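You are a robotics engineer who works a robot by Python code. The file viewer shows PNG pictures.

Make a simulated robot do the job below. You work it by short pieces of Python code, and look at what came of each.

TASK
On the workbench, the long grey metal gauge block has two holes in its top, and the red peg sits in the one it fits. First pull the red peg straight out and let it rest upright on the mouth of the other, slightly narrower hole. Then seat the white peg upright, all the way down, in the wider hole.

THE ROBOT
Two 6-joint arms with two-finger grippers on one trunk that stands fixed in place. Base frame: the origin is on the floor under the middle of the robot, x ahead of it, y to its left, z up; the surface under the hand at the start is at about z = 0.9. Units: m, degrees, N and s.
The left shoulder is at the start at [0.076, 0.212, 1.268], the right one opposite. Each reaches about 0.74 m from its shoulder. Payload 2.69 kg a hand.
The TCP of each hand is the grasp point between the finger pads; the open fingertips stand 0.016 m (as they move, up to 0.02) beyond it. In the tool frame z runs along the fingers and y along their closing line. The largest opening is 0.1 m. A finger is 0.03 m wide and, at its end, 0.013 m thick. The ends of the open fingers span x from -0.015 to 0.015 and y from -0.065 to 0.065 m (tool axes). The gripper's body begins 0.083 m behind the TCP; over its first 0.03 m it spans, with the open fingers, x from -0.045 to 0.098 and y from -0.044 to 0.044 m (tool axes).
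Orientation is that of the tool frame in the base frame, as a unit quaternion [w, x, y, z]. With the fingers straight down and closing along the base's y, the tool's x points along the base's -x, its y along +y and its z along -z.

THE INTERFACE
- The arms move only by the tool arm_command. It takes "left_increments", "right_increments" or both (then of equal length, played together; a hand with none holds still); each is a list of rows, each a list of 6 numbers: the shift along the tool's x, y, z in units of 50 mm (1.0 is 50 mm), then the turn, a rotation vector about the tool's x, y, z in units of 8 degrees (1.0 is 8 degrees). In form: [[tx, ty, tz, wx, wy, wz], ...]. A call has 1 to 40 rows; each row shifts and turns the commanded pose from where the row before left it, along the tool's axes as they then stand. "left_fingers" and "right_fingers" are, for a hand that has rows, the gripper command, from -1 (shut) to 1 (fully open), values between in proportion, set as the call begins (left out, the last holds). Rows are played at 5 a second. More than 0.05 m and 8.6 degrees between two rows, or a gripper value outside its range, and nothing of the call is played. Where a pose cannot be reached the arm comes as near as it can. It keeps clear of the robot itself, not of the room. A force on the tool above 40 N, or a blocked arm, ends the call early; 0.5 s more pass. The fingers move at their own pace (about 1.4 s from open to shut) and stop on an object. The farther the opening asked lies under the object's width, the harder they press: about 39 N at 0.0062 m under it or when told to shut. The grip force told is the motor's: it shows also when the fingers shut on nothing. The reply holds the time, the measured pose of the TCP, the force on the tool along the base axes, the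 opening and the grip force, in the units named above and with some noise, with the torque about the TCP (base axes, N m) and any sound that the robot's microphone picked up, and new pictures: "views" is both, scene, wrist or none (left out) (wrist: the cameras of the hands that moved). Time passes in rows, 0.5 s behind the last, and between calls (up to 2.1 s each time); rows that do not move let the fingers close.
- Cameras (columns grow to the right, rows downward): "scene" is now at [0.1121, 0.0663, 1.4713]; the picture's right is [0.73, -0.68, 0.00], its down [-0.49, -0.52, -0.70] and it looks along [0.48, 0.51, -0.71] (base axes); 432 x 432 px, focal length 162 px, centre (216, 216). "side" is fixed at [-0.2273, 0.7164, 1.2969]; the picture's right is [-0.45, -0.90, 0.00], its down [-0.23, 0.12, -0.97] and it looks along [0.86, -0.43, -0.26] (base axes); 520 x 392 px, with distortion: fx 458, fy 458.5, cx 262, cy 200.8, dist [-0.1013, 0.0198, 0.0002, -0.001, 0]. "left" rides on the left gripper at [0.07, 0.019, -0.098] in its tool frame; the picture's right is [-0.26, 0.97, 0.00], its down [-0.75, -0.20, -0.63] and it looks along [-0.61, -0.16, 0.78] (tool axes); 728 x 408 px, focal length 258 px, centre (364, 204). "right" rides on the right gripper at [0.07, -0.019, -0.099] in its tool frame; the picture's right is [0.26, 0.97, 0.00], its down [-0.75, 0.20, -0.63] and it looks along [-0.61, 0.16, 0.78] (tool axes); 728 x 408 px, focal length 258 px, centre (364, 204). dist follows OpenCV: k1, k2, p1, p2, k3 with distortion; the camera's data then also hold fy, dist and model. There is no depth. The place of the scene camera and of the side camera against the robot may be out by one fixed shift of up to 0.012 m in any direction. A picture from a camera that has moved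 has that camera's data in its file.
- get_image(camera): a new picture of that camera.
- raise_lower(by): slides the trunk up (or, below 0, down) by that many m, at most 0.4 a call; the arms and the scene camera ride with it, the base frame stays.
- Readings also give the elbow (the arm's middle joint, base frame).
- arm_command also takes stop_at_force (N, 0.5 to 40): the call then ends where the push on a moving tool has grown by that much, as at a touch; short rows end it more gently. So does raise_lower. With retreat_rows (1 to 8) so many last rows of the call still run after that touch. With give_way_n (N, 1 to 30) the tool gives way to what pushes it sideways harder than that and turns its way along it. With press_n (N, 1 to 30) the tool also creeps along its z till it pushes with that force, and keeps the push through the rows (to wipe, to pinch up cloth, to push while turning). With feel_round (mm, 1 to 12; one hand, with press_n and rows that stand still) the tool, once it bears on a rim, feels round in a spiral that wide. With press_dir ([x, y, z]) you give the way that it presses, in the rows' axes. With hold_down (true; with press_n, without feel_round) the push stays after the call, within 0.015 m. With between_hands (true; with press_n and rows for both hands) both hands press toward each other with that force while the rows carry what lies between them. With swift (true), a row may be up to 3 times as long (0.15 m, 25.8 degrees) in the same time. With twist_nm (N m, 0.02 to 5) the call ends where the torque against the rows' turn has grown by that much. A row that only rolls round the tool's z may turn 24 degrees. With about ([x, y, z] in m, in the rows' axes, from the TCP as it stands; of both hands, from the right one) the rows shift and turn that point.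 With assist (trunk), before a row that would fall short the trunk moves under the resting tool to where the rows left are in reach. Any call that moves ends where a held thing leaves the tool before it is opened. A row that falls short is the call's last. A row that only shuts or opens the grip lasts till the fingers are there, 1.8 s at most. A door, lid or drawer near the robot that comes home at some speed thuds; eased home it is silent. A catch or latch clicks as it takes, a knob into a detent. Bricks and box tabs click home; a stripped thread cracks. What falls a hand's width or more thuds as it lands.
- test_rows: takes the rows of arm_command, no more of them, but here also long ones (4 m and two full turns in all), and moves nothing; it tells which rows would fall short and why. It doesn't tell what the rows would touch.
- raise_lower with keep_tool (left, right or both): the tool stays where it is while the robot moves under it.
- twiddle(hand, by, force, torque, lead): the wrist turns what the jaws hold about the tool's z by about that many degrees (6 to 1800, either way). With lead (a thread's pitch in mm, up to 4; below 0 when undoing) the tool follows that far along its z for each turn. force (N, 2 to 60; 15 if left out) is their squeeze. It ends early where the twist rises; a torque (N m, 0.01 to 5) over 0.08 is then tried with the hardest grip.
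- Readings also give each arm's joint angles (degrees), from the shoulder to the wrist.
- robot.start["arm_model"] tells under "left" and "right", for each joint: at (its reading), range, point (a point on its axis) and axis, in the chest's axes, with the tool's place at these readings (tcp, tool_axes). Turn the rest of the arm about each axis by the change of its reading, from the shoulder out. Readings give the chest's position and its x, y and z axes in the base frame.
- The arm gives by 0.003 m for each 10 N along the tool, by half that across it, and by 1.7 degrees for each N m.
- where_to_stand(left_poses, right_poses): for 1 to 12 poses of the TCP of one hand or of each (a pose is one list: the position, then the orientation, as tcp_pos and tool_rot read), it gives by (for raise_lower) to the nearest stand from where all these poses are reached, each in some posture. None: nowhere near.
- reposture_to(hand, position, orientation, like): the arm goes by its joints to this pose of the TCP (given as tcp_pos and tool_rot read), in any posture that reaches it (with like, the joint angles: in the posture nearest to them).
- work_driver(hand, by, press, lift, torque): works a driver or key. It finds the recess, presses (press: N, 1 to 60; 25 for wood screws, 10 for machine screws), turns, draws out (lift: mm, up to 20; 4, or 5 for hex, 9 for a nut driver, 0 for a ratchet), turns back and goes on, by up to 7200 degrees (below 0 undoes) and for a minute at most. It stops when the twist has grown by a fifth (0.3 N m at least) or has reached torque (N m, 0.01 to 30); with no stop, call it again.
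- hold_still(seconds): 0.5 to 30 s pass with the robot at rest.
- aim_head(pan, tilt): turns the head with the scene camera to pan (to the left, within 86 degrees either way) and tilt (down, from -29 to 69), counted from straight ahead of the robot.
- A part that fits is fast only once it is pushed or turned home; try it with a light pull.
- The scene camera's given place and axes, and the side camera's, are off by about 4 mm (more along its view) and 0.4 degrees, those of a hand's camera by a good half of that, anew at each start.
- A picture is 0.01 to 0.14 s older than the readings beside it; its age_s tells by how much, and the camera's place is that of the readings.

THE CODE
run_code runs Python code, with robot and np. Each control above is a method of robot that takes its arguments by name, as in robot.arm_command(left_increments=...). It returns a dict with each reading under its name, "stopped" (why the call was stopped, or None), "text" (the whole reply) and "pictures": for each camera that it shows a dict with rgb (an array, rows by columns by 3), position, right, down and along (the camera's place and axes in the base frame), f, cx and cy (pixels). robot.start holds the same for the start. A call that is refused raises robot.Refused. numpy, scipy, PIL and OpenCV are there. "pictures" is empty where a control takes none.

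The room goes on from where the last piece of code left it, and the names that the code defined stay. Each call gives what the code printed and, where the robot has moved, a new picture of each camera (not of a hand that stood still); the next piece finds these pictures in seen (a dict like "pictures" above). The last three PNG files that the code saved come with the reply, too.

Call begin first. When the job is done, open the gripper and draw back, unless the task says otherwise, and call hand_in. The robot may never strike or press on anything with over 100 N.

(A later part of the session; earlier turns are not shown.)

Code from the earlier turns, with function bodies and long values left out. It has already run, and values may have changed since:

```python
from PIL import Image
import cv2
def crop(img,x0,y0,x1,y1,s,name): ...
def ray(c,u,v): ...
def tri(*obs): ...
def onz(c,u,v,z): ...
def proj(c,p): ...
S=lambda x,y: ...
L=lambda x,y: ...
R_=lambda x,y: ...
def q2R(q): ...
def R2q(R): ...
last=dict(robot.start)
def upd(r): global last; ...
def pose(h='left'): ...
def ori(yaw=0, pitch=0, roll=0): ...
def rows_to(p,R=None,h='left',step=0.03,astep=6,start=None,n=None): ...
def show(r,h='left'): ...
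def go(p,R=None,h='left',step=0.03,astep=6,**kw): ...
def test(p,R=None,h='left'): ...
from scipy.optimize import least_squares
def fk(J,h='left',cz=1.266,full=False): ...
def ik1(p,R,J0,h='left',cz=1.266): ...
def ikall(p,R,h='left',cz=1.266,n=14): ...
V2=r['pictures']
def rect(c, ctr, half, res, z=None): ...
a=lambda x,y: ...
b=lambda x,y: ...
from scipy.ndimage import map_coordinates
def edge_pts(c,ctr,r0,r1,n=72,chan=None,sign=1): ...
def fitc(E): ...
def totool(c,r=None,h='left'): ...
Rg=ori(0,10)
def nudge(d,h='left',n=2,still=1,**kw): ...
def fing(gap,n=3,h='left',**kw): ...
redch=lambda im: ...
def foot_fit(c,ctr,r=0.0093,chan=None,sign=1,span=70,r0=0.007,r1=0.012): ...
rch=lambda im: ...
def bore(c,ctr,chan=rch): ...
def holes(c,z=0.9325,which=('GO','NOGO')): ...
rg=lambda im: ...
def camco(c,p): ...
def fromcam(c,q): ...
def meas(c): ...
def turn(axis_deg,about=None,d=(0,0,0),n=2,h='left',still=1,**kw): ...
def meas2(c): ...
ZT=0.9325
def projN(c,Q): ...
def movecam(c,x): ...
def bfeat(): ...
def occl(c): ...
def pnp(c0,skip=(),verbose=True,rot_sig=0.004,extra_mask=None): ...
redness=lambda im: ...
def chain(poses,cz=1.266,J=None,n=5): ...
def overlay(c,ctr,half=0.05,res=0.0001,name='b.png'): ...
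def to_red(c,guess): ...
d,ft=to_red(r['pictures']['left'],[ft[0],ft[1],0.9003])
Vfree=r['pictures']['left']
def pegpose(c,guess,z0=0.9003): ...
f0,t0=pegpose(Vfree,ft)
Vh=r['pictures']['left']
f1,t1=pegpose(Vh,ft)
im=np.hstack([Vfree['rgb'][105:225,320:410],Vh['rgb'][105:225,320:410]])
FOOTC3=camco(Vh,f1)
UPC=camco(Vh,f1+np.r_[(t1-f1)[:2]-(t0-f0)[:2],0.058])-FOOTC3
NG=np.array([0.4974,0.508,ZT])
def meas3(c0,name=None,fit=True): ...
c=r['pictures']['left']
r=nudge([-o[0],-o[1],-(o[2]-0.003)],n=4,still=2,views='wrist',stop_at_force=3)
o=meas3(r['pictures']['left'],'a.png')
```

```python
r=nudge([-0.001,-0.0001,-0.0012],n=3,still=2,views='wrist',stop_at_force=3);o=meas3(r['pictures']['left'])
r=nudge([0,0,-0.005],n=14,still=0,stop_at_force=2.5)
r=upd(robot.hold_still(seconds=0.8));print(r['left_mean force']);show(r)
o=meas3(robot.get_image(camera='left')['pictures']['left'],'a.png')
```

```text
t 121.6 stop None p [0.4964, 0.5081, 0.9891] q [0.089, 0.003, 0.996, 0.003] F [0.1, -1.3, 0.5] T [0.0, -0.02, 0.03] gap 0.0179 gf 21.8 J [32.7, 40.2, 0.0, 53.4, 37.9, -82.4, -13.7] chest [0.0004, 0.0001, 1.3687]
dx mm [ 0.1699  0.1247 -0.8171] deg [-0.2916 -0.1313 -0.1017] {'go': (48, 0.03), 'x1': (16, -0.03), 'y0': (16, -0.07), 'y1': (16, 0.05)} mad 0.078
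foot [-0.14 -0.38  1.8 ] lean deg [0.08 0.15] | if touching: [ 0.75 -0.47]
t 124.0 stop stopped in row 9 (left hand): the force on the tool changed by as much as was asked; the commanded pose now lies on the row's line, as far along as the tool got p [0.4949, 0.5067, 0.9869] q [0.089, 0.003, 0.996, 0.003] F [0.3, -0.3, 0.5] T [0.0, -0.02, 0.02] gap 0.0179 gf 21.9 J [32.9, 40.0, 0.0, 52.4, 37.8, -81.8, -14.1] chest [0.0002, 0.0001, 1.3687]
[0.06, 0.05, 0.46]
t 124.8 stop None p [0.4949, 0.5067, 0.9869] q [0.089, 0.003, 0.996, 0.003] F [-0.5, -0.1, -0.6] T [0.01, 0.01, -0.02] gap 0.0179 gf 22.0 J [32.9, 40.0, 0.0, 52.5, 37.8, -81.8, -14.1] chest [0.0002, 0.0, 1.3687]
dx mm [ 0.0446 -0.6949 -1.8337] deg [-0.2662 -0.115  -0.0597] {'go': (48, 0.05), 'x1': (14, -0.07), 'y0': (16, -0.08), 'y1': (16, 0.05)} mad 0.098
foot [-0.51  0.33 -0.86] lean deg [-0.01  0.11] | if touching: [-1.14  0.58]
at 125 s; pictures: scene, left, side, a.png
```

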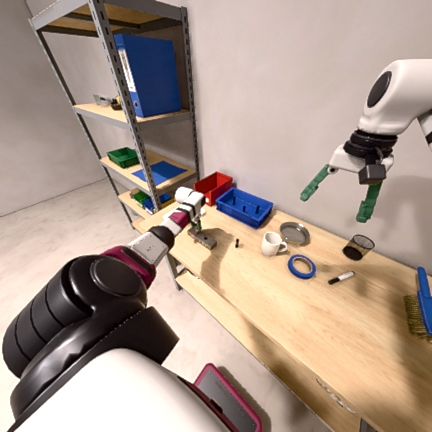

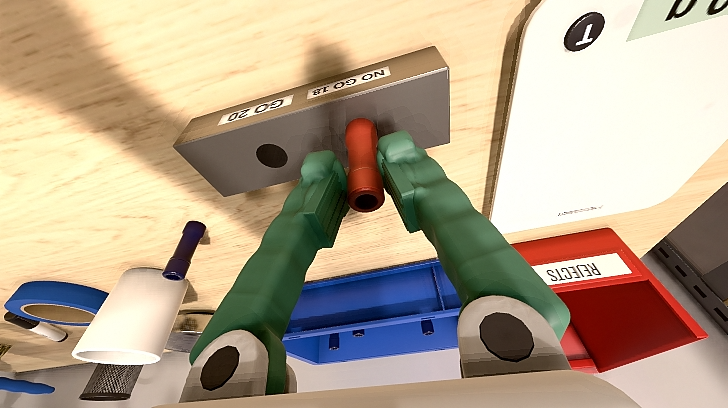

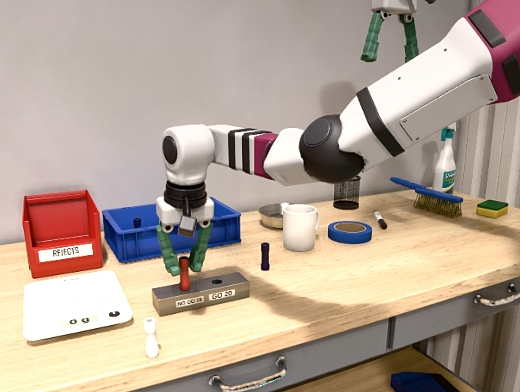

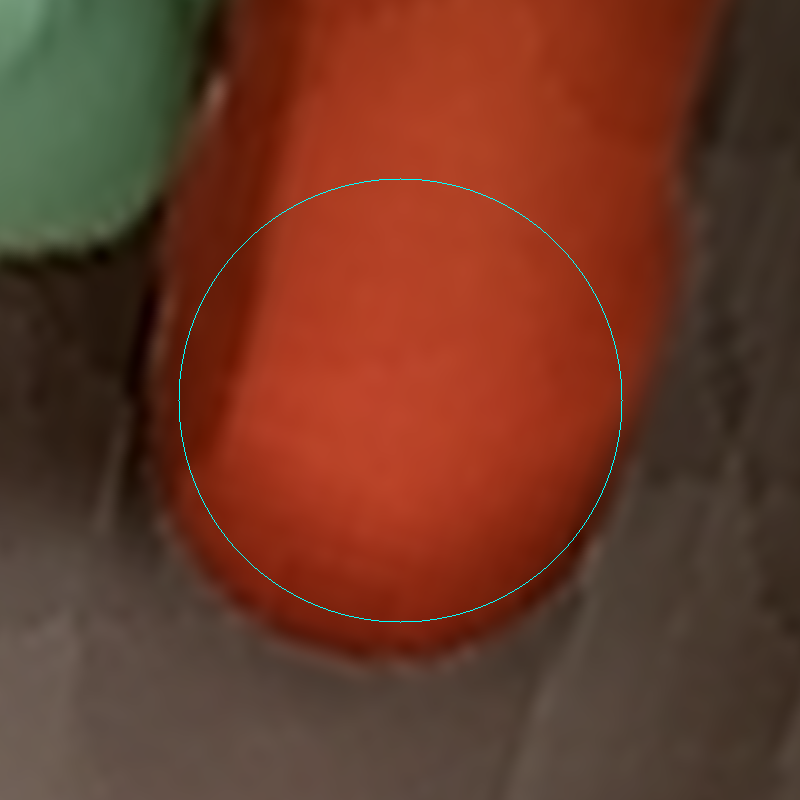

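```python
def meas4(c0,name=None):
    c=pnp(c0,skip=('ng',),verbose=False);f=fromcam(c,FOOTC3);u=fromcam(c,FOOTC3+UPC)-f
    g=foot_fit(c,[f[0]-0.0005,f[1],ZT+0.0005],r=0.00935,chan=redness,sign=-1,span=80)[0]
    out=np.r_[(g-NG)[:2],f[2]-ZT+0.00086]
    print('sil',(out*1000).round(2),'rigid',((f-NG)*1000+[-0.63,0.25,0.86]).round(2),'lean',np.degrees(u[:2]/u[2]).round(2))
    if name:
        im=rect(c,NG,0.016,0.00004).copy();n=im.shape[0];cv2.circle(im,(n//2,n//2),int(0.0089/0.00004),(0,255,255),1);Image.fromarray(im).save(name)
    return out
for i in range(3): meas4(robot.get_image(camera='left')['pictures']['left'])
for i in range(2):
    r=nudge([0.0004,-0.0002,0],n=1,still=3,views='wrist');print(r['left_mean force']);o=meas4(r['pictures']['left'],'a.png')
```

```text
sil [-1.13  0.59  0.01] rigid [-1.14  0.58  0.01] lean [0.  0.1]
sil [-1.12  0.61  0.01] rigid [-1.15  0.58  0.01] lean [-0.    0.11]
sil [-1.14  0.59  0.01] rigid [-1.15  0.57  0.01] lean [-0.01  0.1 ]
t 125.6 stop None p [0.4949, 0.5067, 0.9869] q [0.089, 0.003, 0.996, 0.003] F [-0.6, -0.3, 0.8] T [0.02, 0.01, -0.01] gap 0.0179 gf 21.6 J [32.9, 40.0, 0.0, 52.5, 37.8, -81.8, -14.1] chest [0.0002, 0.0, 1.3687]
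[-0.51, 0.26, 0.7]
sil [-1.11  0.58  0.04] rigid [-1.14  0.55  0.04] lean [0.   0.09]
t 126.5 stop None p [0.495, 0.5066, 0.9869] q [0.089, 0.003, 0.996, 0.003] F [-0.3, 0.1, 0.9] T [0.03, 0.01, 0.02] gap 0.0179 gf 21.6 J [32.9, 40.0, 0.0, 52.5, 37.8, -81.8, -14.1] chest [0.0002, 0.0, 1.3687]
[-0.07, 0.63, 0.59]
sil [-1.1   0.6   0.03] rigid [-1.11  0.55  0.03] lean [0.01 0.11]
at 127 s; pictures: scene, side, a.png
```

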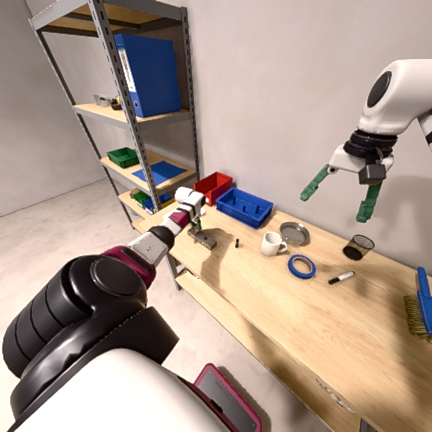

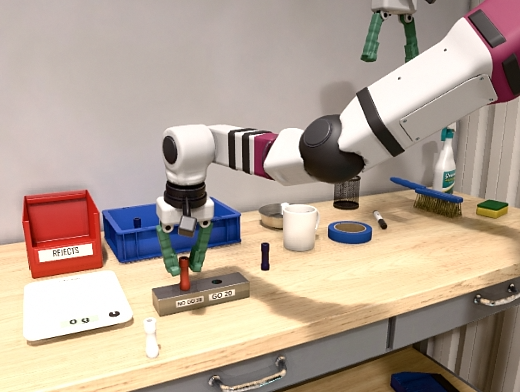

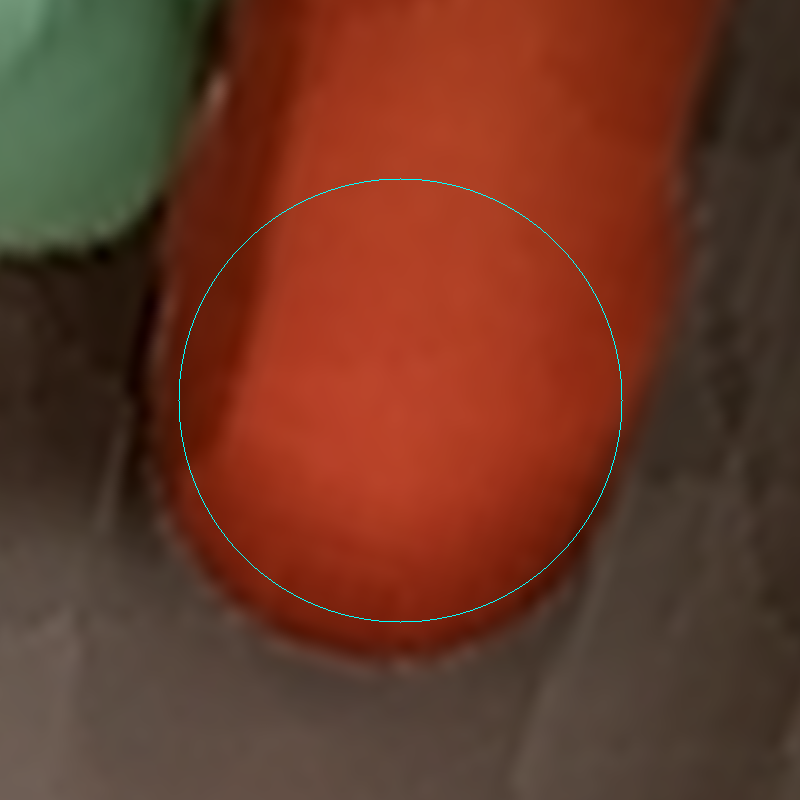

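```python
def tiny(d):
    p,R=pose();row=[float(a) for a in R.inv().apply(np.array(d,float))/0.05]+[0,0,0]
    r=upd(robot.arm_command(left_increments=[row]+[[0]*6]*3,views='wrist'));print('d',np.round(np.array(d)*1000,2),'F',r['left_mean force'],end=' ');return r
for i in range(6):
    n=np.linalg.norm(o[:2])
    if n<0.00025: break
    d=np.r_[-o[:2]/n*min(0.0003,n*0.7),0]
    r=tiny(d);o=meas4(r['pictures']['left'],'a.png')
    if np.linalg.norm(r['left_mean force'])>2.5: break
```

```text
d [ 0.26 -0.14  0.  ] F [-0.23, 0.49, 0.54] sil [-1.08  0.57  0.03] rigid [-1.1   0.55  0.03] lean [0.02 0.11]
d [ 0.27 -0.14  0.  ] F [0.01, 0.05, 0.08] sil [ 0.15 -0.14  0.6 ] rigid [-0.15 -0.12  0.6 ] lean [-0.11  0.16]
at 128 s; pictures: scene, side, a.png
```

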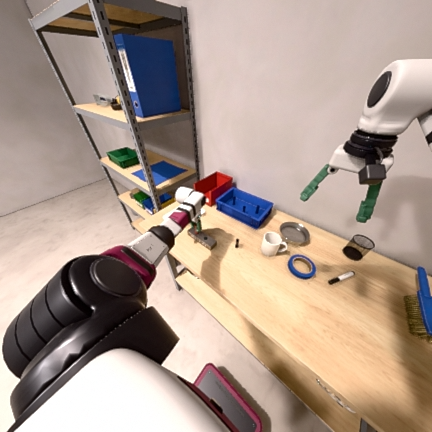

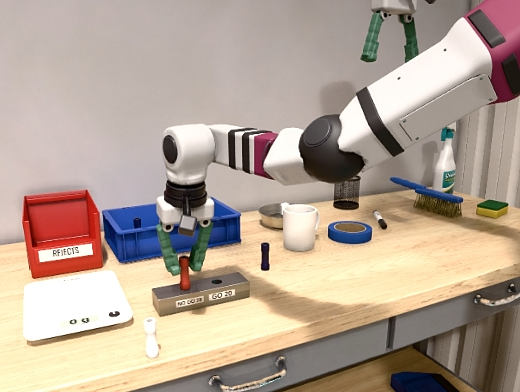

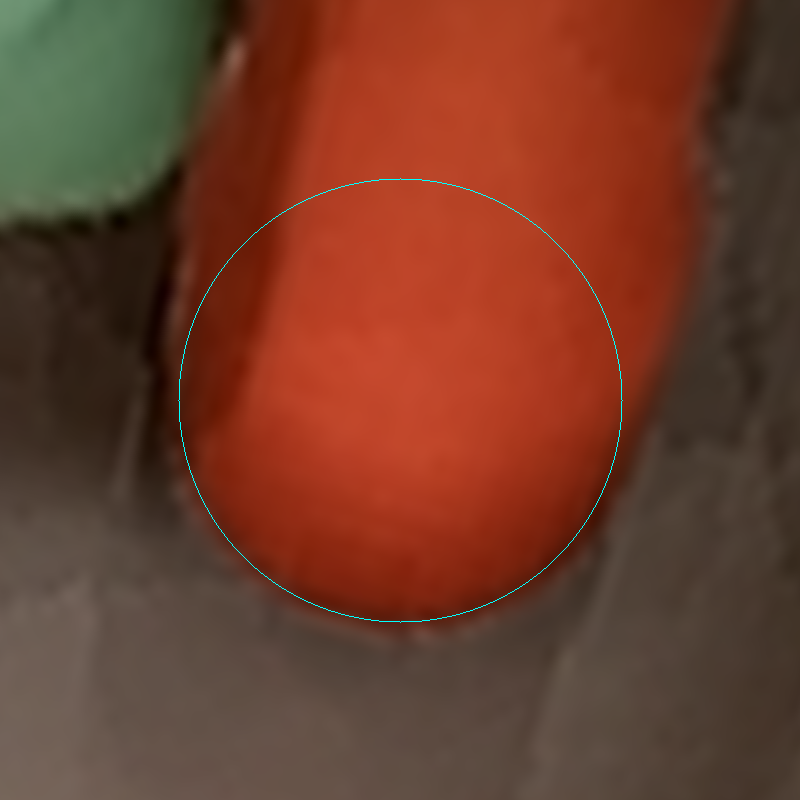

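```python
for i in range(8):
    r=tiny([0,0,-0.0003]);o=meas4(r['pictures']['left'],'a.png')
    if r['left_mean force'][2]>0.6: break
r=upd(robot.hold_still(seconds=1.0));print(r['left_mean force']);o=meas4(robot.get_image(camera='left')['pictures']['left'],'a.png')
```

```text
d [ 0.   0.  -0.3] F [0.01, -0.31, -0.27] sil [0.3  0.04 0.44] rigid [0.1  0.07 0.44] lean [-0.05  0.15]
d [ 0.   0.  -0.3] F [0.02, 0.07, -0.07] sil [0.28 0.11 0.35] rigid [0.12 0.12 0.35] lean [-0.12  0.18]
d [ 0.   0.  -0.3] F [-0.43, -0.02, 1.37] sil [-0.11  0.32 -0.07] rigid [ 0.01  0.33 -0.07] lean [0.04 0.14]
[-0.15, 0.5, 1.79]
sil [-0.07  0.37 -0.07] rigid [ 0.05  0.32 -0.07] lean [0.03 0.13]
at 132 s; pictures: scene, side, a.png
```

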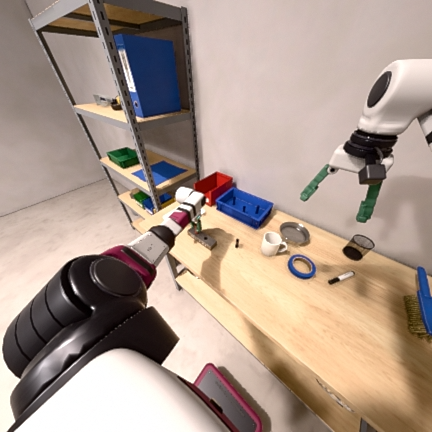

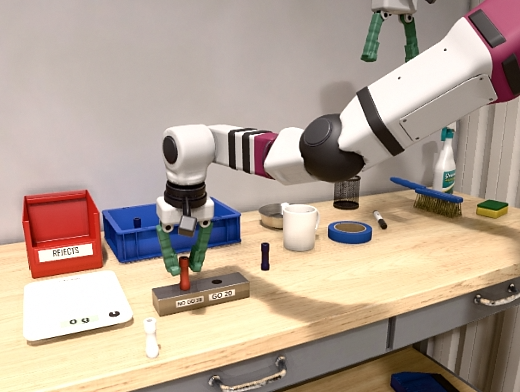

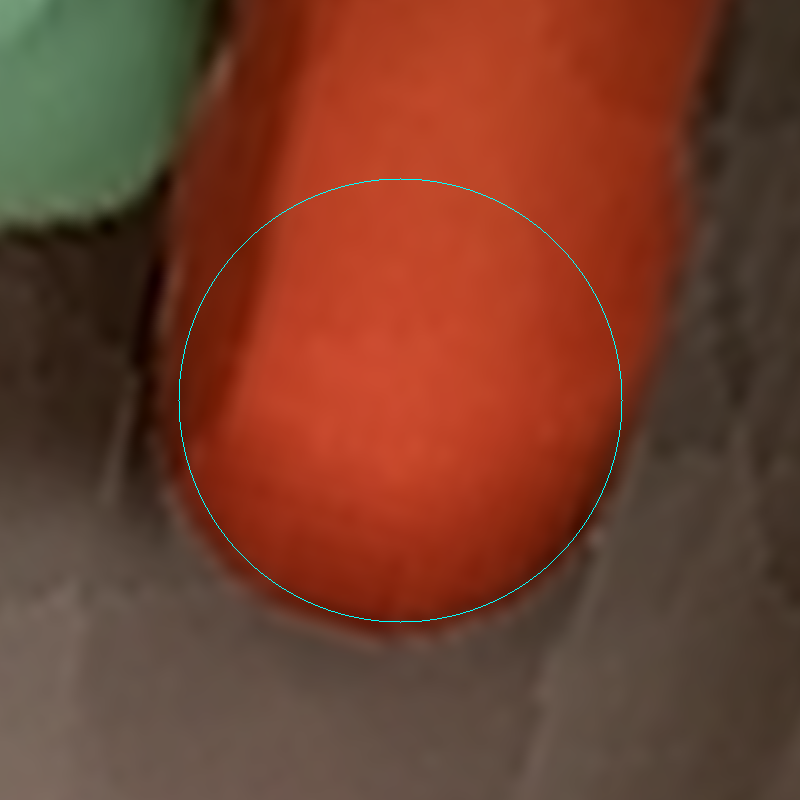

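```python
def trim(o,r,tol=0.00016,N=24):
    for i in range(N):
        Fz=r['left_mean force'][2];n=np.linalg.norm(o[:2]);touch=o[2]<0.0001 and Fz>0.3
        # offset the foot would have at contact
        oc=o[:2]-np.array([0.55,-0.1])*max(o[2],0);n=np.linalg.norm(oc)
        if touch and n<tol: print('good');break
        if touch: d=np.r_[-oc*0.5,0.0002]
        elif n>tol: d=np.r_[-oc*0.6,0 if o[2]<0.0005 else -0.0002]
        else: d=np.r_[-oc*0.5,-0.0002]
        r=tiny(np.clip(d,-0.0004,0.0004));o=meas4(r['pictures']['left'],'a.png')
        if np.linalg.norm(r['left_mean force'])>4: break
    return o,r
o,r=trim(o,r,N=14)
```

```text
d [ 0.04 -0.18  0.2 ] F [0.52, 1.49, 2.38] sil [-0.05 -0.27 -0.47] rigid [ 0.29 -0.39 -0.47] lean [-0.06  0.08]
d [0.02 0.14 0.2 ] F [1.21, 1.7, 1.65] sil [-0.06 -0.32 -0.44] rigid [ 0.18 -0.41 -0.44] lean [-0.09  0.09]
d [0.03 0.16 0.2 ] F [0.19, 0.55, 0.94] sil [ 0.04 -0.28 -0.46] rigid [ 0.23 -0.4  -0.46] lean [0.   0.17]
d [-0.02  0.14  0.2 ] F [0.1, 0.22, 0.29] sil [ 0.01 -0.16 -0.57] rigid [ 0.32 -0.29 -0.57] lean [0.11 0.2 ]
d [-0.01  0.08 -0.2 ] F [0.3, -0.51, 0.04] sil [ 0.03 -0.14 -0.56] rigid [ 0.3  -0.26 -0.56] lean [0.14 0.18]
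d [-0.01  0.07 -0.2 ] F [-0.03, 0.18, 0.39] sil [ 0.05 -0.08 -0.56] rigid [ 0.31 -0.24 -0.56] lean [0.16 0.18]
good
at 137 s; pictures: scene, side, a.png
```

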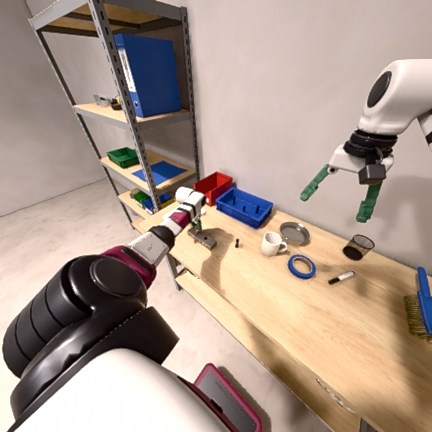

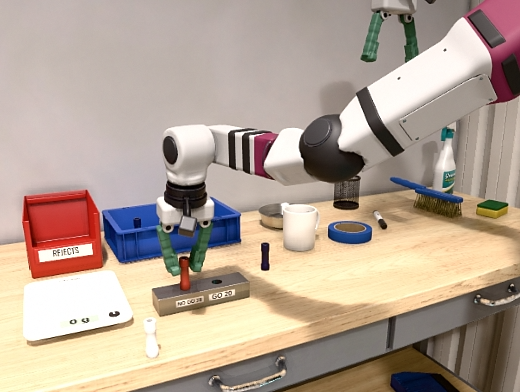

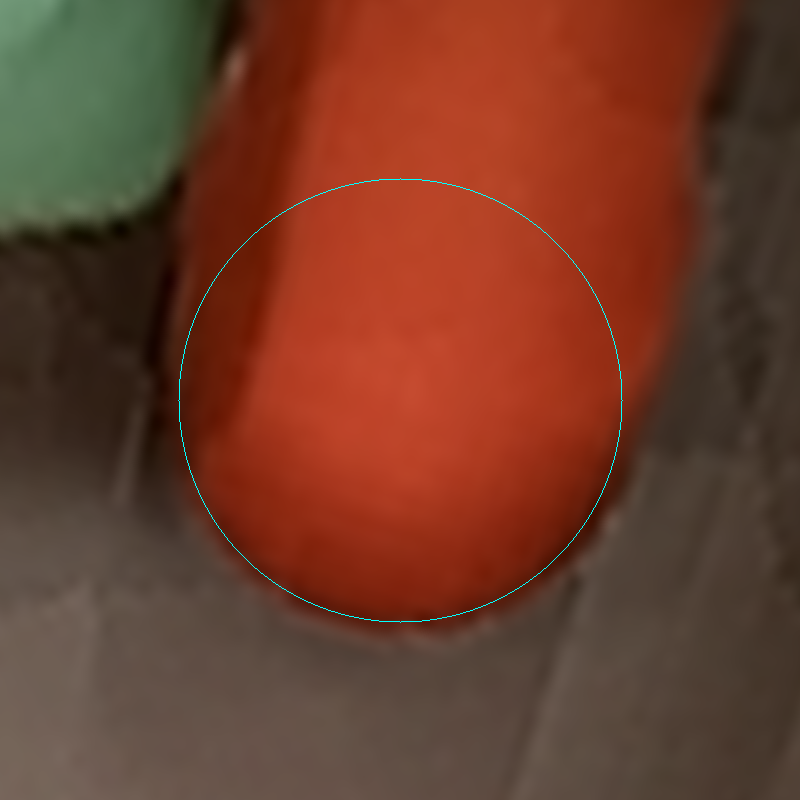

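```python
for i in range(6):
    F=np.array(r['left_mean force'])
    r=tiny([np.clip(F[0]*0.0001,-0.0001,0.0001),np.clip(F[1]*0.0001,-0.0001,0.0001),-0.0003]);o=meas4(r['pictures']['left'])
    if r['left_mean force'][2]>3: break
for i in range(6):
    F=np.array(r['left_mean force'])
    if F[2]<1.3: break
    r=tiny([np.clip(F[0]*0.0001,-0.0001,0.0001),np.clip(F[1]*0.0001,-0.0001,0.0001),0.00025]);o=meas4(r['pictures']['left'])
r=upd(robot.hold_still(seconds=1.0));print(r['left_mean force']);o=meas4(robot.get_image(camera='left')['pictures']['left'],'a.png')
```

```text
d [-0.    0.02 -0.3 ] F [0.32, 0.18, 0.13] sil [ 0.04 -0.12 -0.53] rigid [ 0.28 -0.23 -0.53] lean [0.16 0.17]
d [ 0.03  0.02 -0.3 ] F [-0.39, -0.19, 0.57] sil [ 0.07 -0.12 -0.54] rigid [ 0.31 -0.22 -0.54] lean [0.17 0.18]
d [-0.04 -0.02 -0.3 ] F [-0.65, -0.13, 0.81] sil [ 0.11 -0.08 -0.56] rigid [ 0.32 -0.22 -0.56] lean [0.17 0.18]
d [-0.06 -0.01 -0.3 ] F [-0.23, -0.34, 2.57] sil [ 0.06 -0.08 -0.6 ] rigid [ 0.32 -0.21 -0.6 ] lean [0.09 0.17]
d [-0.02 -0.03 -0.3 ] F [0.78, -0.51, 2.65] sil [ 0.04 -0.13 -0.57] rigid [ 0.31 -0.24 -0.57] lean [0.05 0.18]
d [ 0.08 -0.05 -0.3 ] F [0.67, -0.35, 2.39] sil [ 0.05 -0.11 -0.59] rigid [ 0.31 -0.22 -0.59] lean [0.1  0.17]
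d [ 0.07 -0.03  0.25] F [0.48, -0.32, 2.47] sil [ 0.05 -0.05 -0.59] rigid [ 0.31 -0.21 -0.59] lean [0.09 0.18]
d [ 0.05 -0.03  0.25] F [-0.01, -0.78, 2.52] sil [ 0.08 -0.1  -0.6 ] rigid [ 0.33 -0.22 -0.6 ] lean [0.09 0.18]
d [-0.   -0.08  0.25] F [0.21, -0.32, 2.5] sil [ 0.04 -0.11 -0.6 ] rigid [ 0.29 -0.21 -0.6 ] lean [0.07 0.18]
d [ 0.02 -0.03  0.25] F [0.35, -0.05, 2.66] sil [ 0.06 -0.08 -0.56] rigid [ 0.28 -0.2  -0.56] lean [0.07 0.17]
d [ 0.03 -0.    0.25] F [0.49, -0.27, 2.64] sil [ 0.08 -0.09 -0.58] rigid [ 0.3  -0.23 -0.58] lean [0.08 0.16]
d [ 0.05 -0.03  0.25] F [0.01, -0.2, 2.63] sil [ 0.04 -0.08 -0.6 ] rigid [ 0.28 -0.22 -0.6 ] lean [0.07 0.18]
[0.23, -0.45, 2.53]
sil [ 0.05 -0.09 -0.59] rigid [ 0.27 -0.22 -0.59] lean [0.07 0.17]
at 149 s; pictures: scene, side, a.png
```

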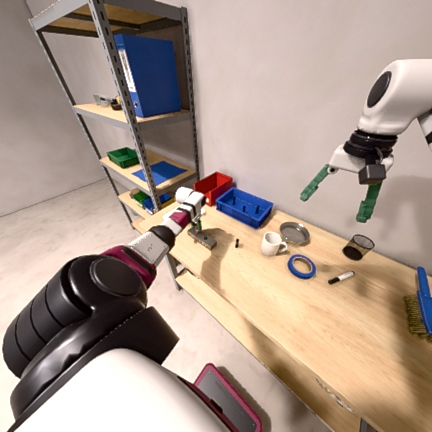

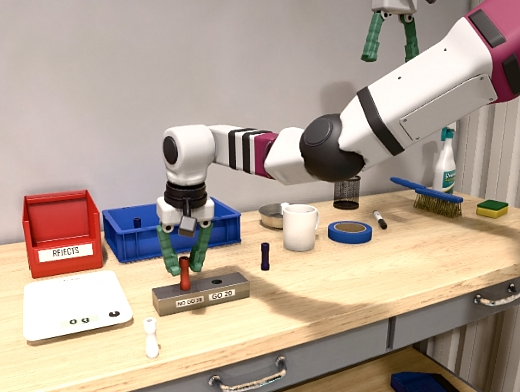

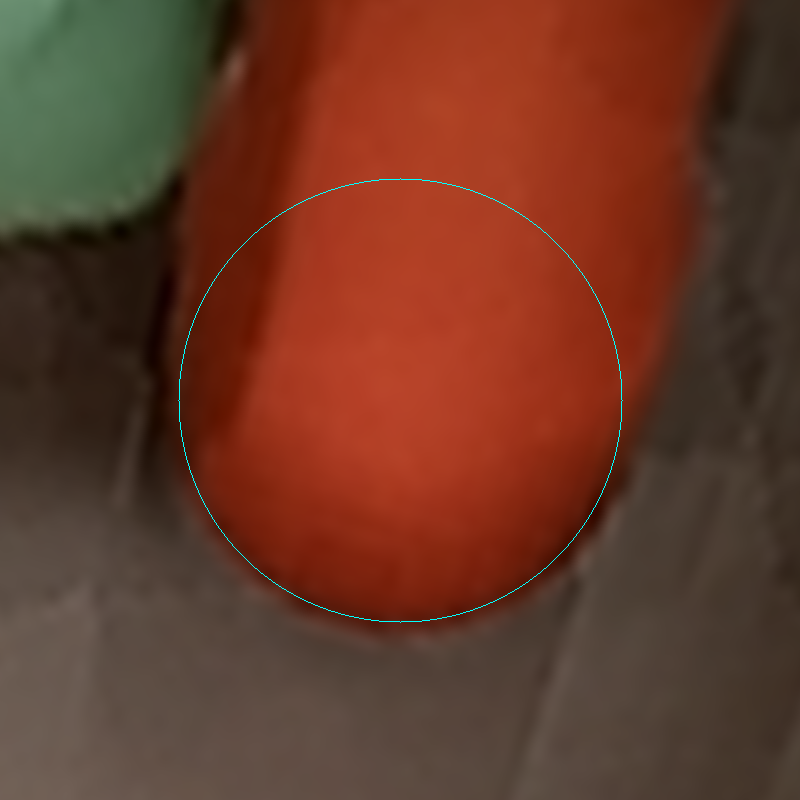

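```python
for i in range(6):
    F=np.array(r['left_mean force'])
    if F[2]<1.3: break
    r=tiny([0,0,0.0002]);o=meas4(r['pictures']['left'])
r=upd(robot.hold_still(seconds=1.0));print(r['left_mean force']);o=meas4(robot.get_image(camera='left')['pictures']['left'],'a.png')
```

```text
d [0.  0.  0.2] F [1.1, 0.78, 1.03] sil [-0.05 -0.21 -0.51] rigid [ 0.13 -0.31 -0.51] lean [-0.08  0.11]
[1.05, 1.03, 1.35]
sil [-0.1  -0.15 -0.59] rigid [ 0.08 -0.31 -0.59] lean [-0.17  0.15]
at 151 s; pictures: scene, side, a.png
```

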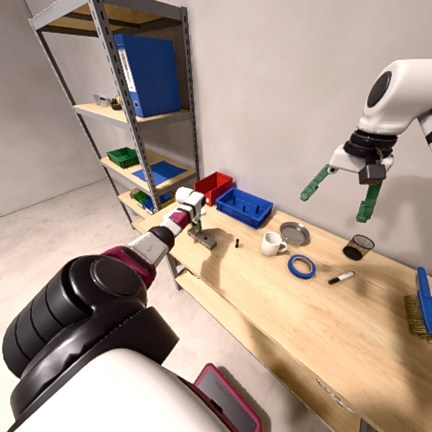

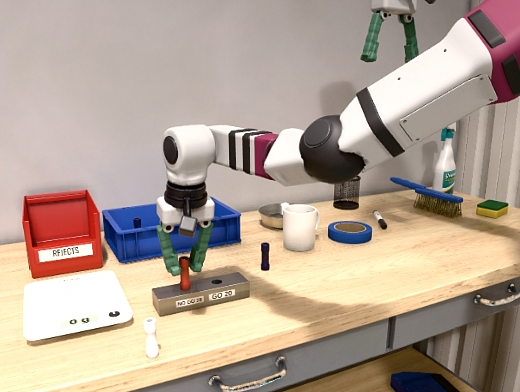

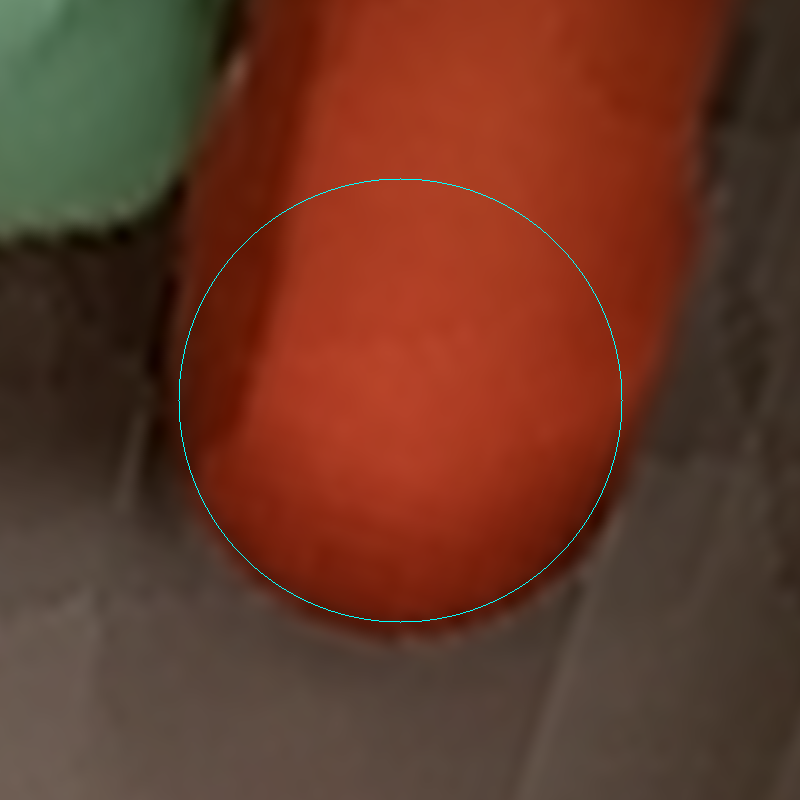

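```python
for i in range(10):
    F=np.array(r['left_mean force'])
    if np.linalg.norm(F[:2])<0.45 and F[2]>0.15: break
    r=tiny([np.clip(F[0]*0.00015,-0.00015,0.00015),np.clip(F[1]*0.00015,-0.00015,0.00015),-0.00008 if F[2]<0.8 else 0]);o=meas4(r['pictures']['left'])
r=upd(robot.hold_still(seconds=1.0));print(r['left_mean force']);o=meas4(robot.get_image(camera='left')['pictures']['left'],'a.png')
```

```text
d [0.15 0.15 0.  ] F [1.05, 1.16, 1.51] sil [-0.08 -0.17 -0.58] rigid [ 0.08 -0.32 -0.58] lean [-0.15  0.15]
d [0.15 0.15 0.  ] F [1.37, 1.06, 1.49] sil [-0.03 -0.21 -0.57] rigid [ 0.07 -0.32 -0.57] lean [-0.16  0.16]
d [0.15 0.15 0.  ] F [0.01, 0.06, 0.87] sil [-0.04 -0.15 -0.61] rigid [ 0.07 -0.3  -0.61] lean [-0.09  0.23]
[0.21, -0.05, 0.22]
sil [ 0.06 -0.07 -0.58] rigid [ 0.11 -0.26 -0.58] lean [0.03 0.17]
at 155 s; pictures: scene, side, a.png
```

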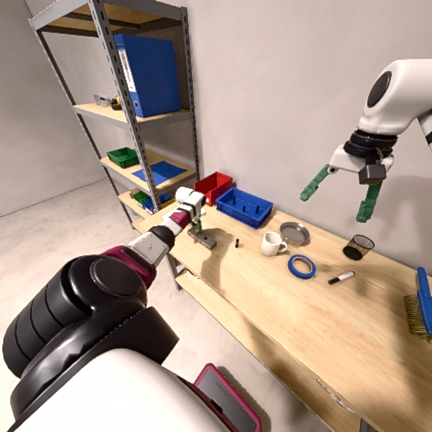

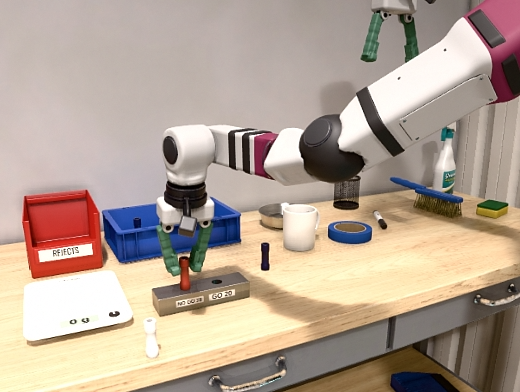

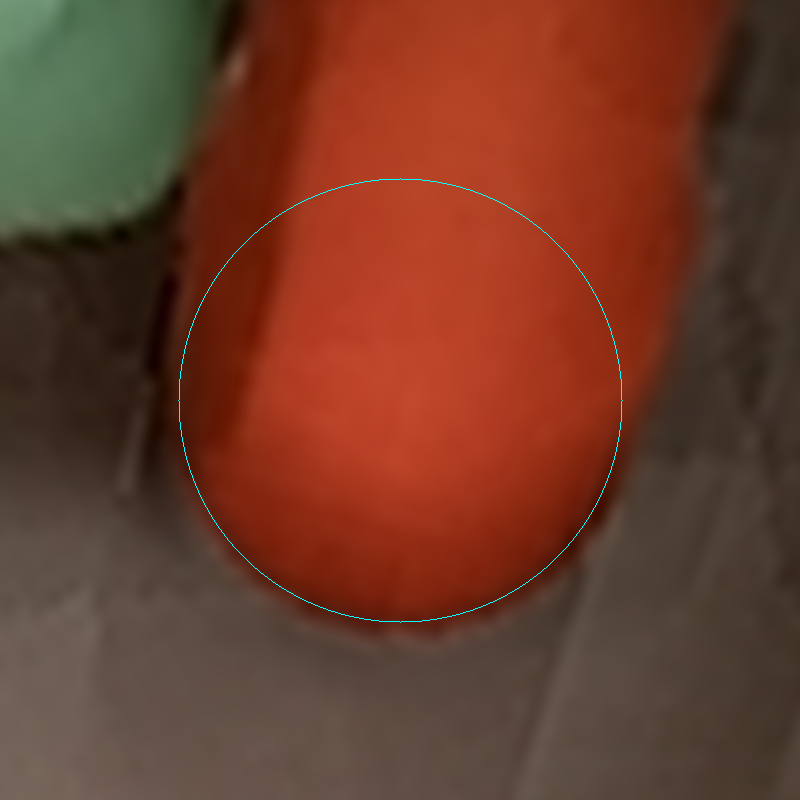

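```python
def watch():
    c0=robot.get_image(camera='left')['pictures']['left'];c=pnp(c0,skip=('ng',),verbose=False)
    pegpose(c,[0.4974,0.508],z0=ZT+0.0002);return c0
c_a=watch()
r=fing(0.0212,n=3)
c_b=watch()
for i in range(3):
    r=upd(robot.hold_still(seconds=1.5));c_b=watch()
im=np.hstack([c_a['rgb'][105:225,320:410],c_b['rgb'][105:225,320:410]]);Image.fromarray(im).resize((1260,840),Image.BICUBIC).save('a.png')
```

```text
foot [0.4976 0.5079 0.9327] top [0.4951 0.5084 0.9907] top-foot mm [-2.451  0.556]
t 156.2 stop None p [0.4972, 0.5079, 0.9859] q [0.089, 0.003, 0.996, 0.003] F [0.3, 0.6, -0.3] T [-0.02, -0.01, 0.01] gap 0.0217 gf 0.0 J [33.3, 39.9, 0.0, 51.8, 37.7, -81.5, -14.3] chest [0.0002, 0.0004, 1.3677]
foot [0.4976 0.5078 0.9327] top [0.4951 0.5085 0.9907] top-foot mm [-2.53    0.7552]
foot [0.4976 0.5078 0.9327] top [0.495  0.5085 0.9907] top-foot mm [-2.589   0.6767]
foot [0.4976 0.5078 0.9327] top [0.495  0.5086 0.9907] top-foot mm [-2.5792  0.731 ]
foot [0.4976 0.5078 0.9327] top [0.4951 0.5086 0.9907] top-foot mm [-2.5569  0.7763]
at 161 s; pictures: scene, left, side, a.png
```

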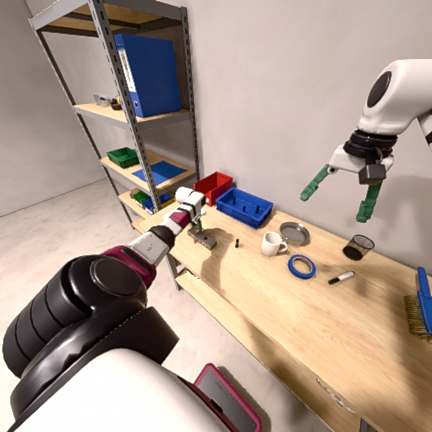

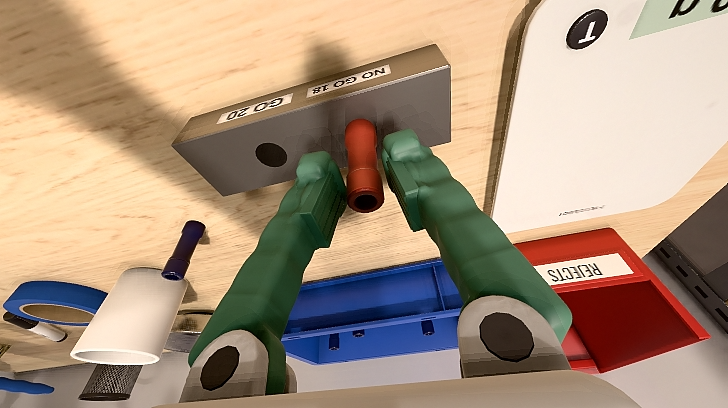

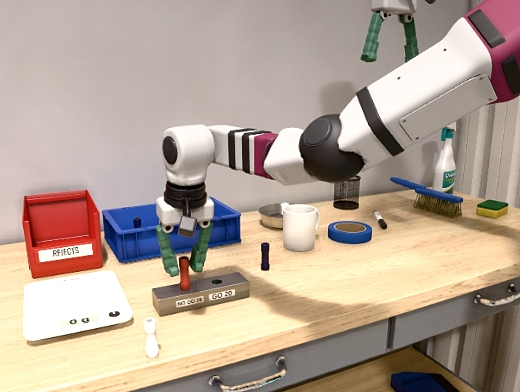

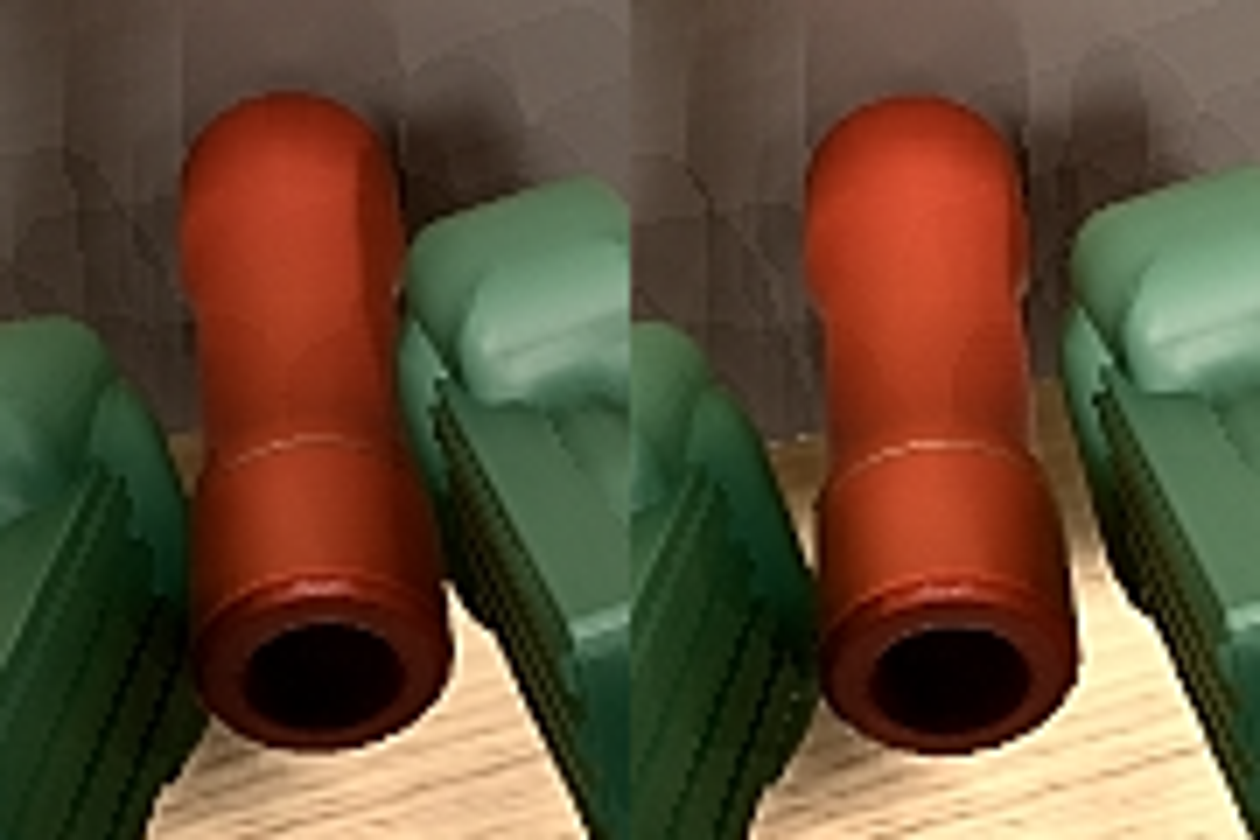

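```python
r=fing(0.044,n=4);watch()
r=upd(robot.hold_still(seconds=6));watch()
r=nudge([0,0,0.055],n=8,still=2,views='wrist');watch()
```

```text
t 162.3 stop None p [0.4975, 0.508, 0.9855] q [0.089, 0.003, 0.996, 0.003] F [0.3, -0.2, 0.8] T [-0.02, -0.01, -0.01] gap 0.0435 gf 0.0 J [33.4, 39.8, 0.0, 51.5, 37.6, -81.4, -14.5] chest [0.0002, 0.0006, 1.3677]
foot [0.4975 0.5078 0.9327] top [0.4951 0.5086 0.9907] top-foot mm [-2.4106  0.8026]
foot [0.4976 0.5079 0.9327] top [0.4951 0.5087 0.9907] top-foot mm [-2.4536  0.8072]
t 170.4 stop None p [0.4966, 0.5078, 1.0413] q [0.088, 0.002, 0.996, 0.003] F [-0.3, -0.1, -0.1] T [0.01, 0.01, 0.01] gap 0.0435 gf 0.1 J [31.9, 44.5, 0.0, 64.4, 41.5, -91.6, -8.6] chest [-0.0, 0.0005, 1.3677]
foot [0.4977 0.5078 0.9327] top [0.4958 0.5085 0.9907] top-foot mm [-1.8913  0.731 ]
at 170 s; pictures: scene, left, side
```

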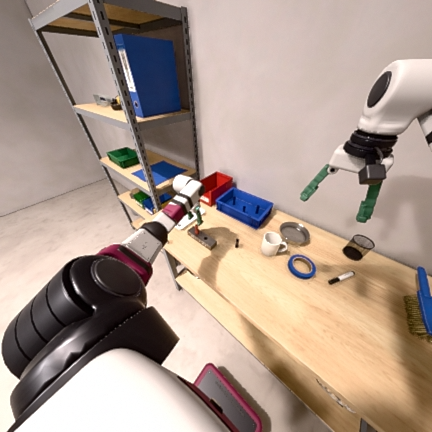

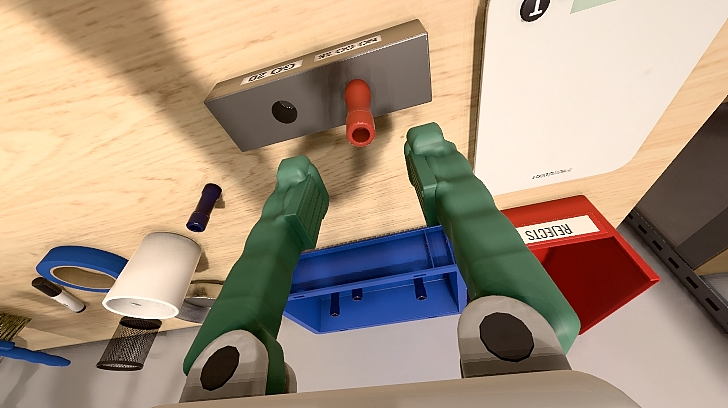

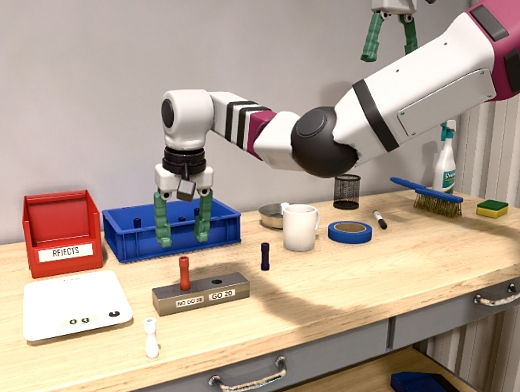

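```python
c=pnp(V2['left'],verbose=False)
o_,d_=ray(c,305+262/8,25+497/8)
for zz in (0.915,0.91,0.9075,0.905,0.9025):
    q=o_+d_*(zz-o_[2])/d_[2];print(zz,np.hypot(q[0]-0.4974,q[1]-0.448))
R90=ori(90,0)
ps=[pose(),([0.40,0.55,1.045],ori(30,3)),([0.365,0.595,1.01],R90),([0.365,0.6,0.96],R90),([0.365,0.6,1.0],R90),([0.40,0.45,1.01],R90),([0.4974,0.448,1.01],R90),([0.4974,0.448,0.96],R90)]
for o_ in chain(ps,1.3677): print(o_)
r=go([0.41,0.53,1.045],ori(20,3),step=0.02)
test([0.365,0.595,1.005],R90)
r=go([0.365,0.595,1.005],R90,step=0.02)
r=upd(robot.arm_command(left_increments=[[0]*6]*2,views='wrist'));show(r)
W1=r['pictures']['left'];crop(W1['rgb'],290,60,450,220,6,'a.png')
```

```text
0.915 0.007413505559443339
0.91 0.008986202806667827
0.9075 0.00977759339997097
0.905 0.010571339885838414
0.9025 0.011366948743741757
([16, 57, 0, 80, 54, -97, 26], 18, np.float64(0.0), np.float64(1.21))
([16, 57, 0, 64, 55, -91, 73], 20, np.float64(0.0), np.float64(1.23))
([22, 51, 0, 47, 48, -82, 64], 26, np.float64(0.0), np.float64(1.21))
([18, 56, 0, 59, 53, -89, 70], 26, np.float64(0.0), np.float64(1.22))
([13, 43, 0, 95, 44, -106, 97], 9, np.float64(0.0), np.float64(1.17))
([37, 34, 0, 58, 31, -99, 84], 9, np.float64(0.0), np.float64(1.17))
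([39, 31, 0, 44, 27, -87, 79], 18, np.float64(0.0), np.float64(1.2))
t 171.9 stop None p [0.4101, 0.5315, 1.0444] q [0.032, -0.172, 0.985, 0.004] F [-0.5, -0.4, -0.7] T [-0.01, 0.02, -0.02] gap 0.0435 gf 0.0 J [16.6, 54.5, 0.0, 81.9, 52.7, -97.8, 17.9] chest [-0.0009, 0.0007, 1.3682]
every row is in reach
t 174.6 stop None p [0.3639, 0.5931, 1.005] q [0.004, 0.708, -0.706, 0.0] F [-0.6, 0.3, -0.8] T [0.0, -0.03, 0.0] gap 0.0435 gf 0.0 J [16.4, 56.5, 0.0, 62.8, 54.2, -90.4, 72.5] chest [-0.0005, -0.0003, 1.368]
t 175.2 stop None p [0.3644, 0.5929, 1.0043] q [0.004, 0.708, -0.706, -0.003] F [-0.1, -0.2, -0.7] T [-0.01, 0.0, 0.0] gap 0.0435 gf 0.1 J [16.8, 56.3, 0.0, 62.4, 53.7, -90.6, 72.4] chest [-0.0005, -0.0005, 1.368]
at 175 s; pictures: scene, left, side, a.png
```

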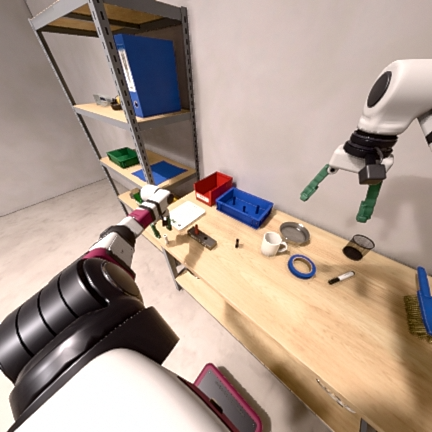

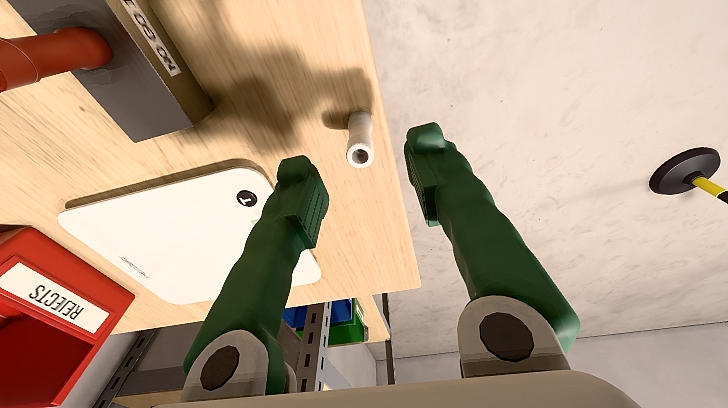

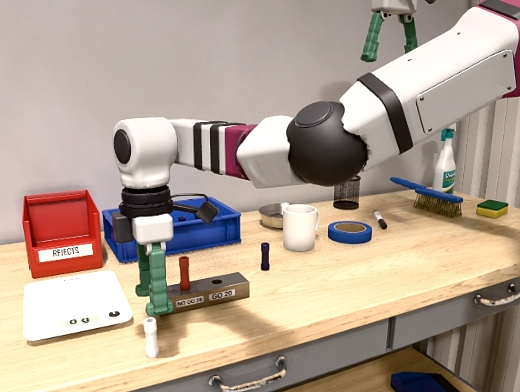

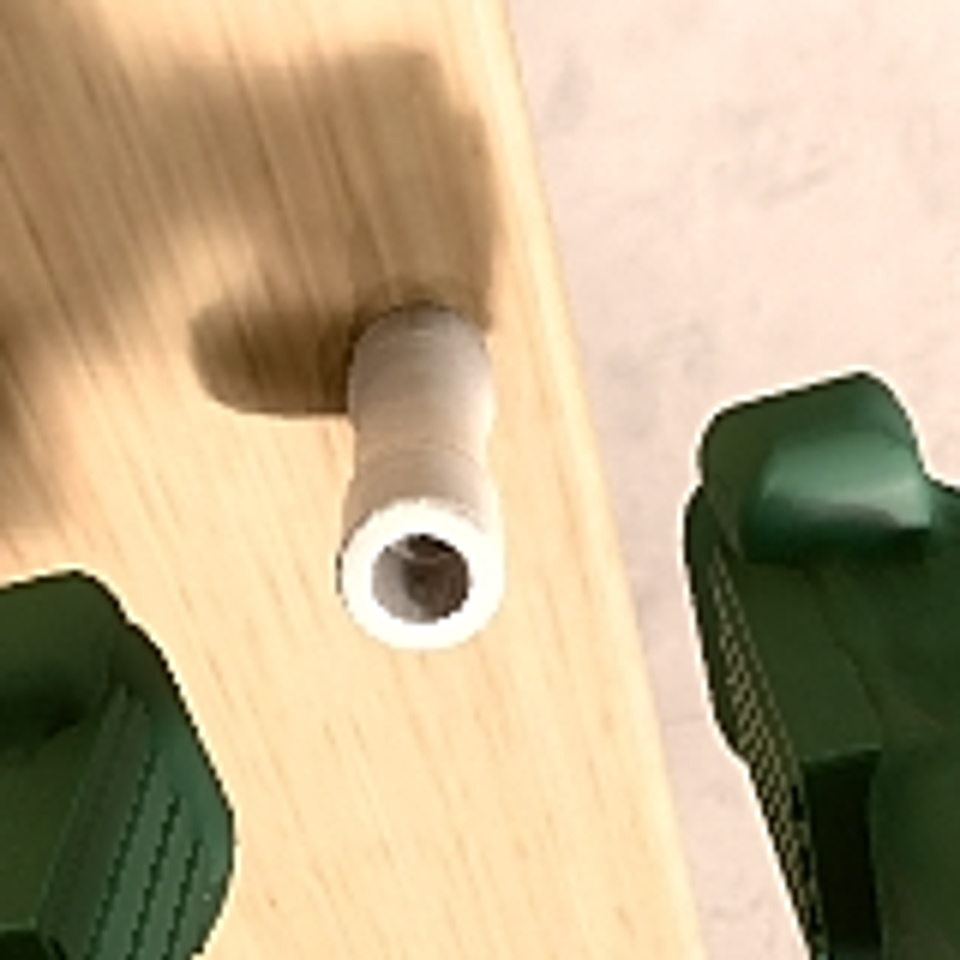

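```python
print(tri((W1,290+421/6,60+578/6),L(659,145)), onz(W1,290+421/6,60+578/6,0.9605))
blue=lambda im:im[...,2]-im[...,0]*0.8
print(foot_fit(W1,[0.364,0.600,0.9003],r=None,chan=blue,sign=-1))
t_=onz(W1,290+421/6,60+578/6,0.9605)
p,R=pose()
r=nudge([t_[0]-p[0],t_[1]-p[1],-0.018],n=5,still=2,stop_at_force=3,views='wrist')
W2=r['pictures']['left'];crop(W2['rgb'],290,80,450,240,6,'a.png')
s=robot.get_image(camera='side')['pictures']['side'];crop(s['rgb'],110,270,200,370,9,'b.png')
for W in (W1,W2):
    print(bore(W,[t_[0],t_[1],0.9605],chan=lambda im:im.mean(2)),foot_fit(W,[t_[0],t_[1],0.9003],r=0.0094,chan=blue,sign=-1))
```

```text
(array([0.3686, 0.6039, 0.9482]), [0.0001, 0.0001]) [0.3668 0.5973 0.9605]
(array([0.3675, 0.6003, 0.9003]), np.float64(0.010241915420859863), np.float64(0.0001384119585317832))
t 176.8 stop None p [0.3669, 0.5986, 0.9867] q [0.004, 0.708, -0.706, -0.003] F [0.2, 1.1, -1.3] T [-0.01, 0.0, 0.01] gap 0.0435 gf 0.1 J [19.6, 53.9, 0.0, 55.2, 50.7, -87.7, 68.4] chest [-0.0005, -0.0005, 1.368]
(array([0.3669, 0.5976, 0.9605]), np.float64(0.005154557608044865), np.float64(5.302821108357824e-05)) (array([0.3675, 0.5993, 0.9003]), 0.0094, np.float64(0.0001939619309629971))
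(array([0.3665, 0.5967, 0.9605]), np.float64(0.005087619092599654), np.float64(0.00010044011591772836)) (array([0.3671, 0.5989, 0.9003]), 0.0094, np.float64(0.00020509078069331013))
at 177 s; pictures: scene, left, side, a.png, b.png
```

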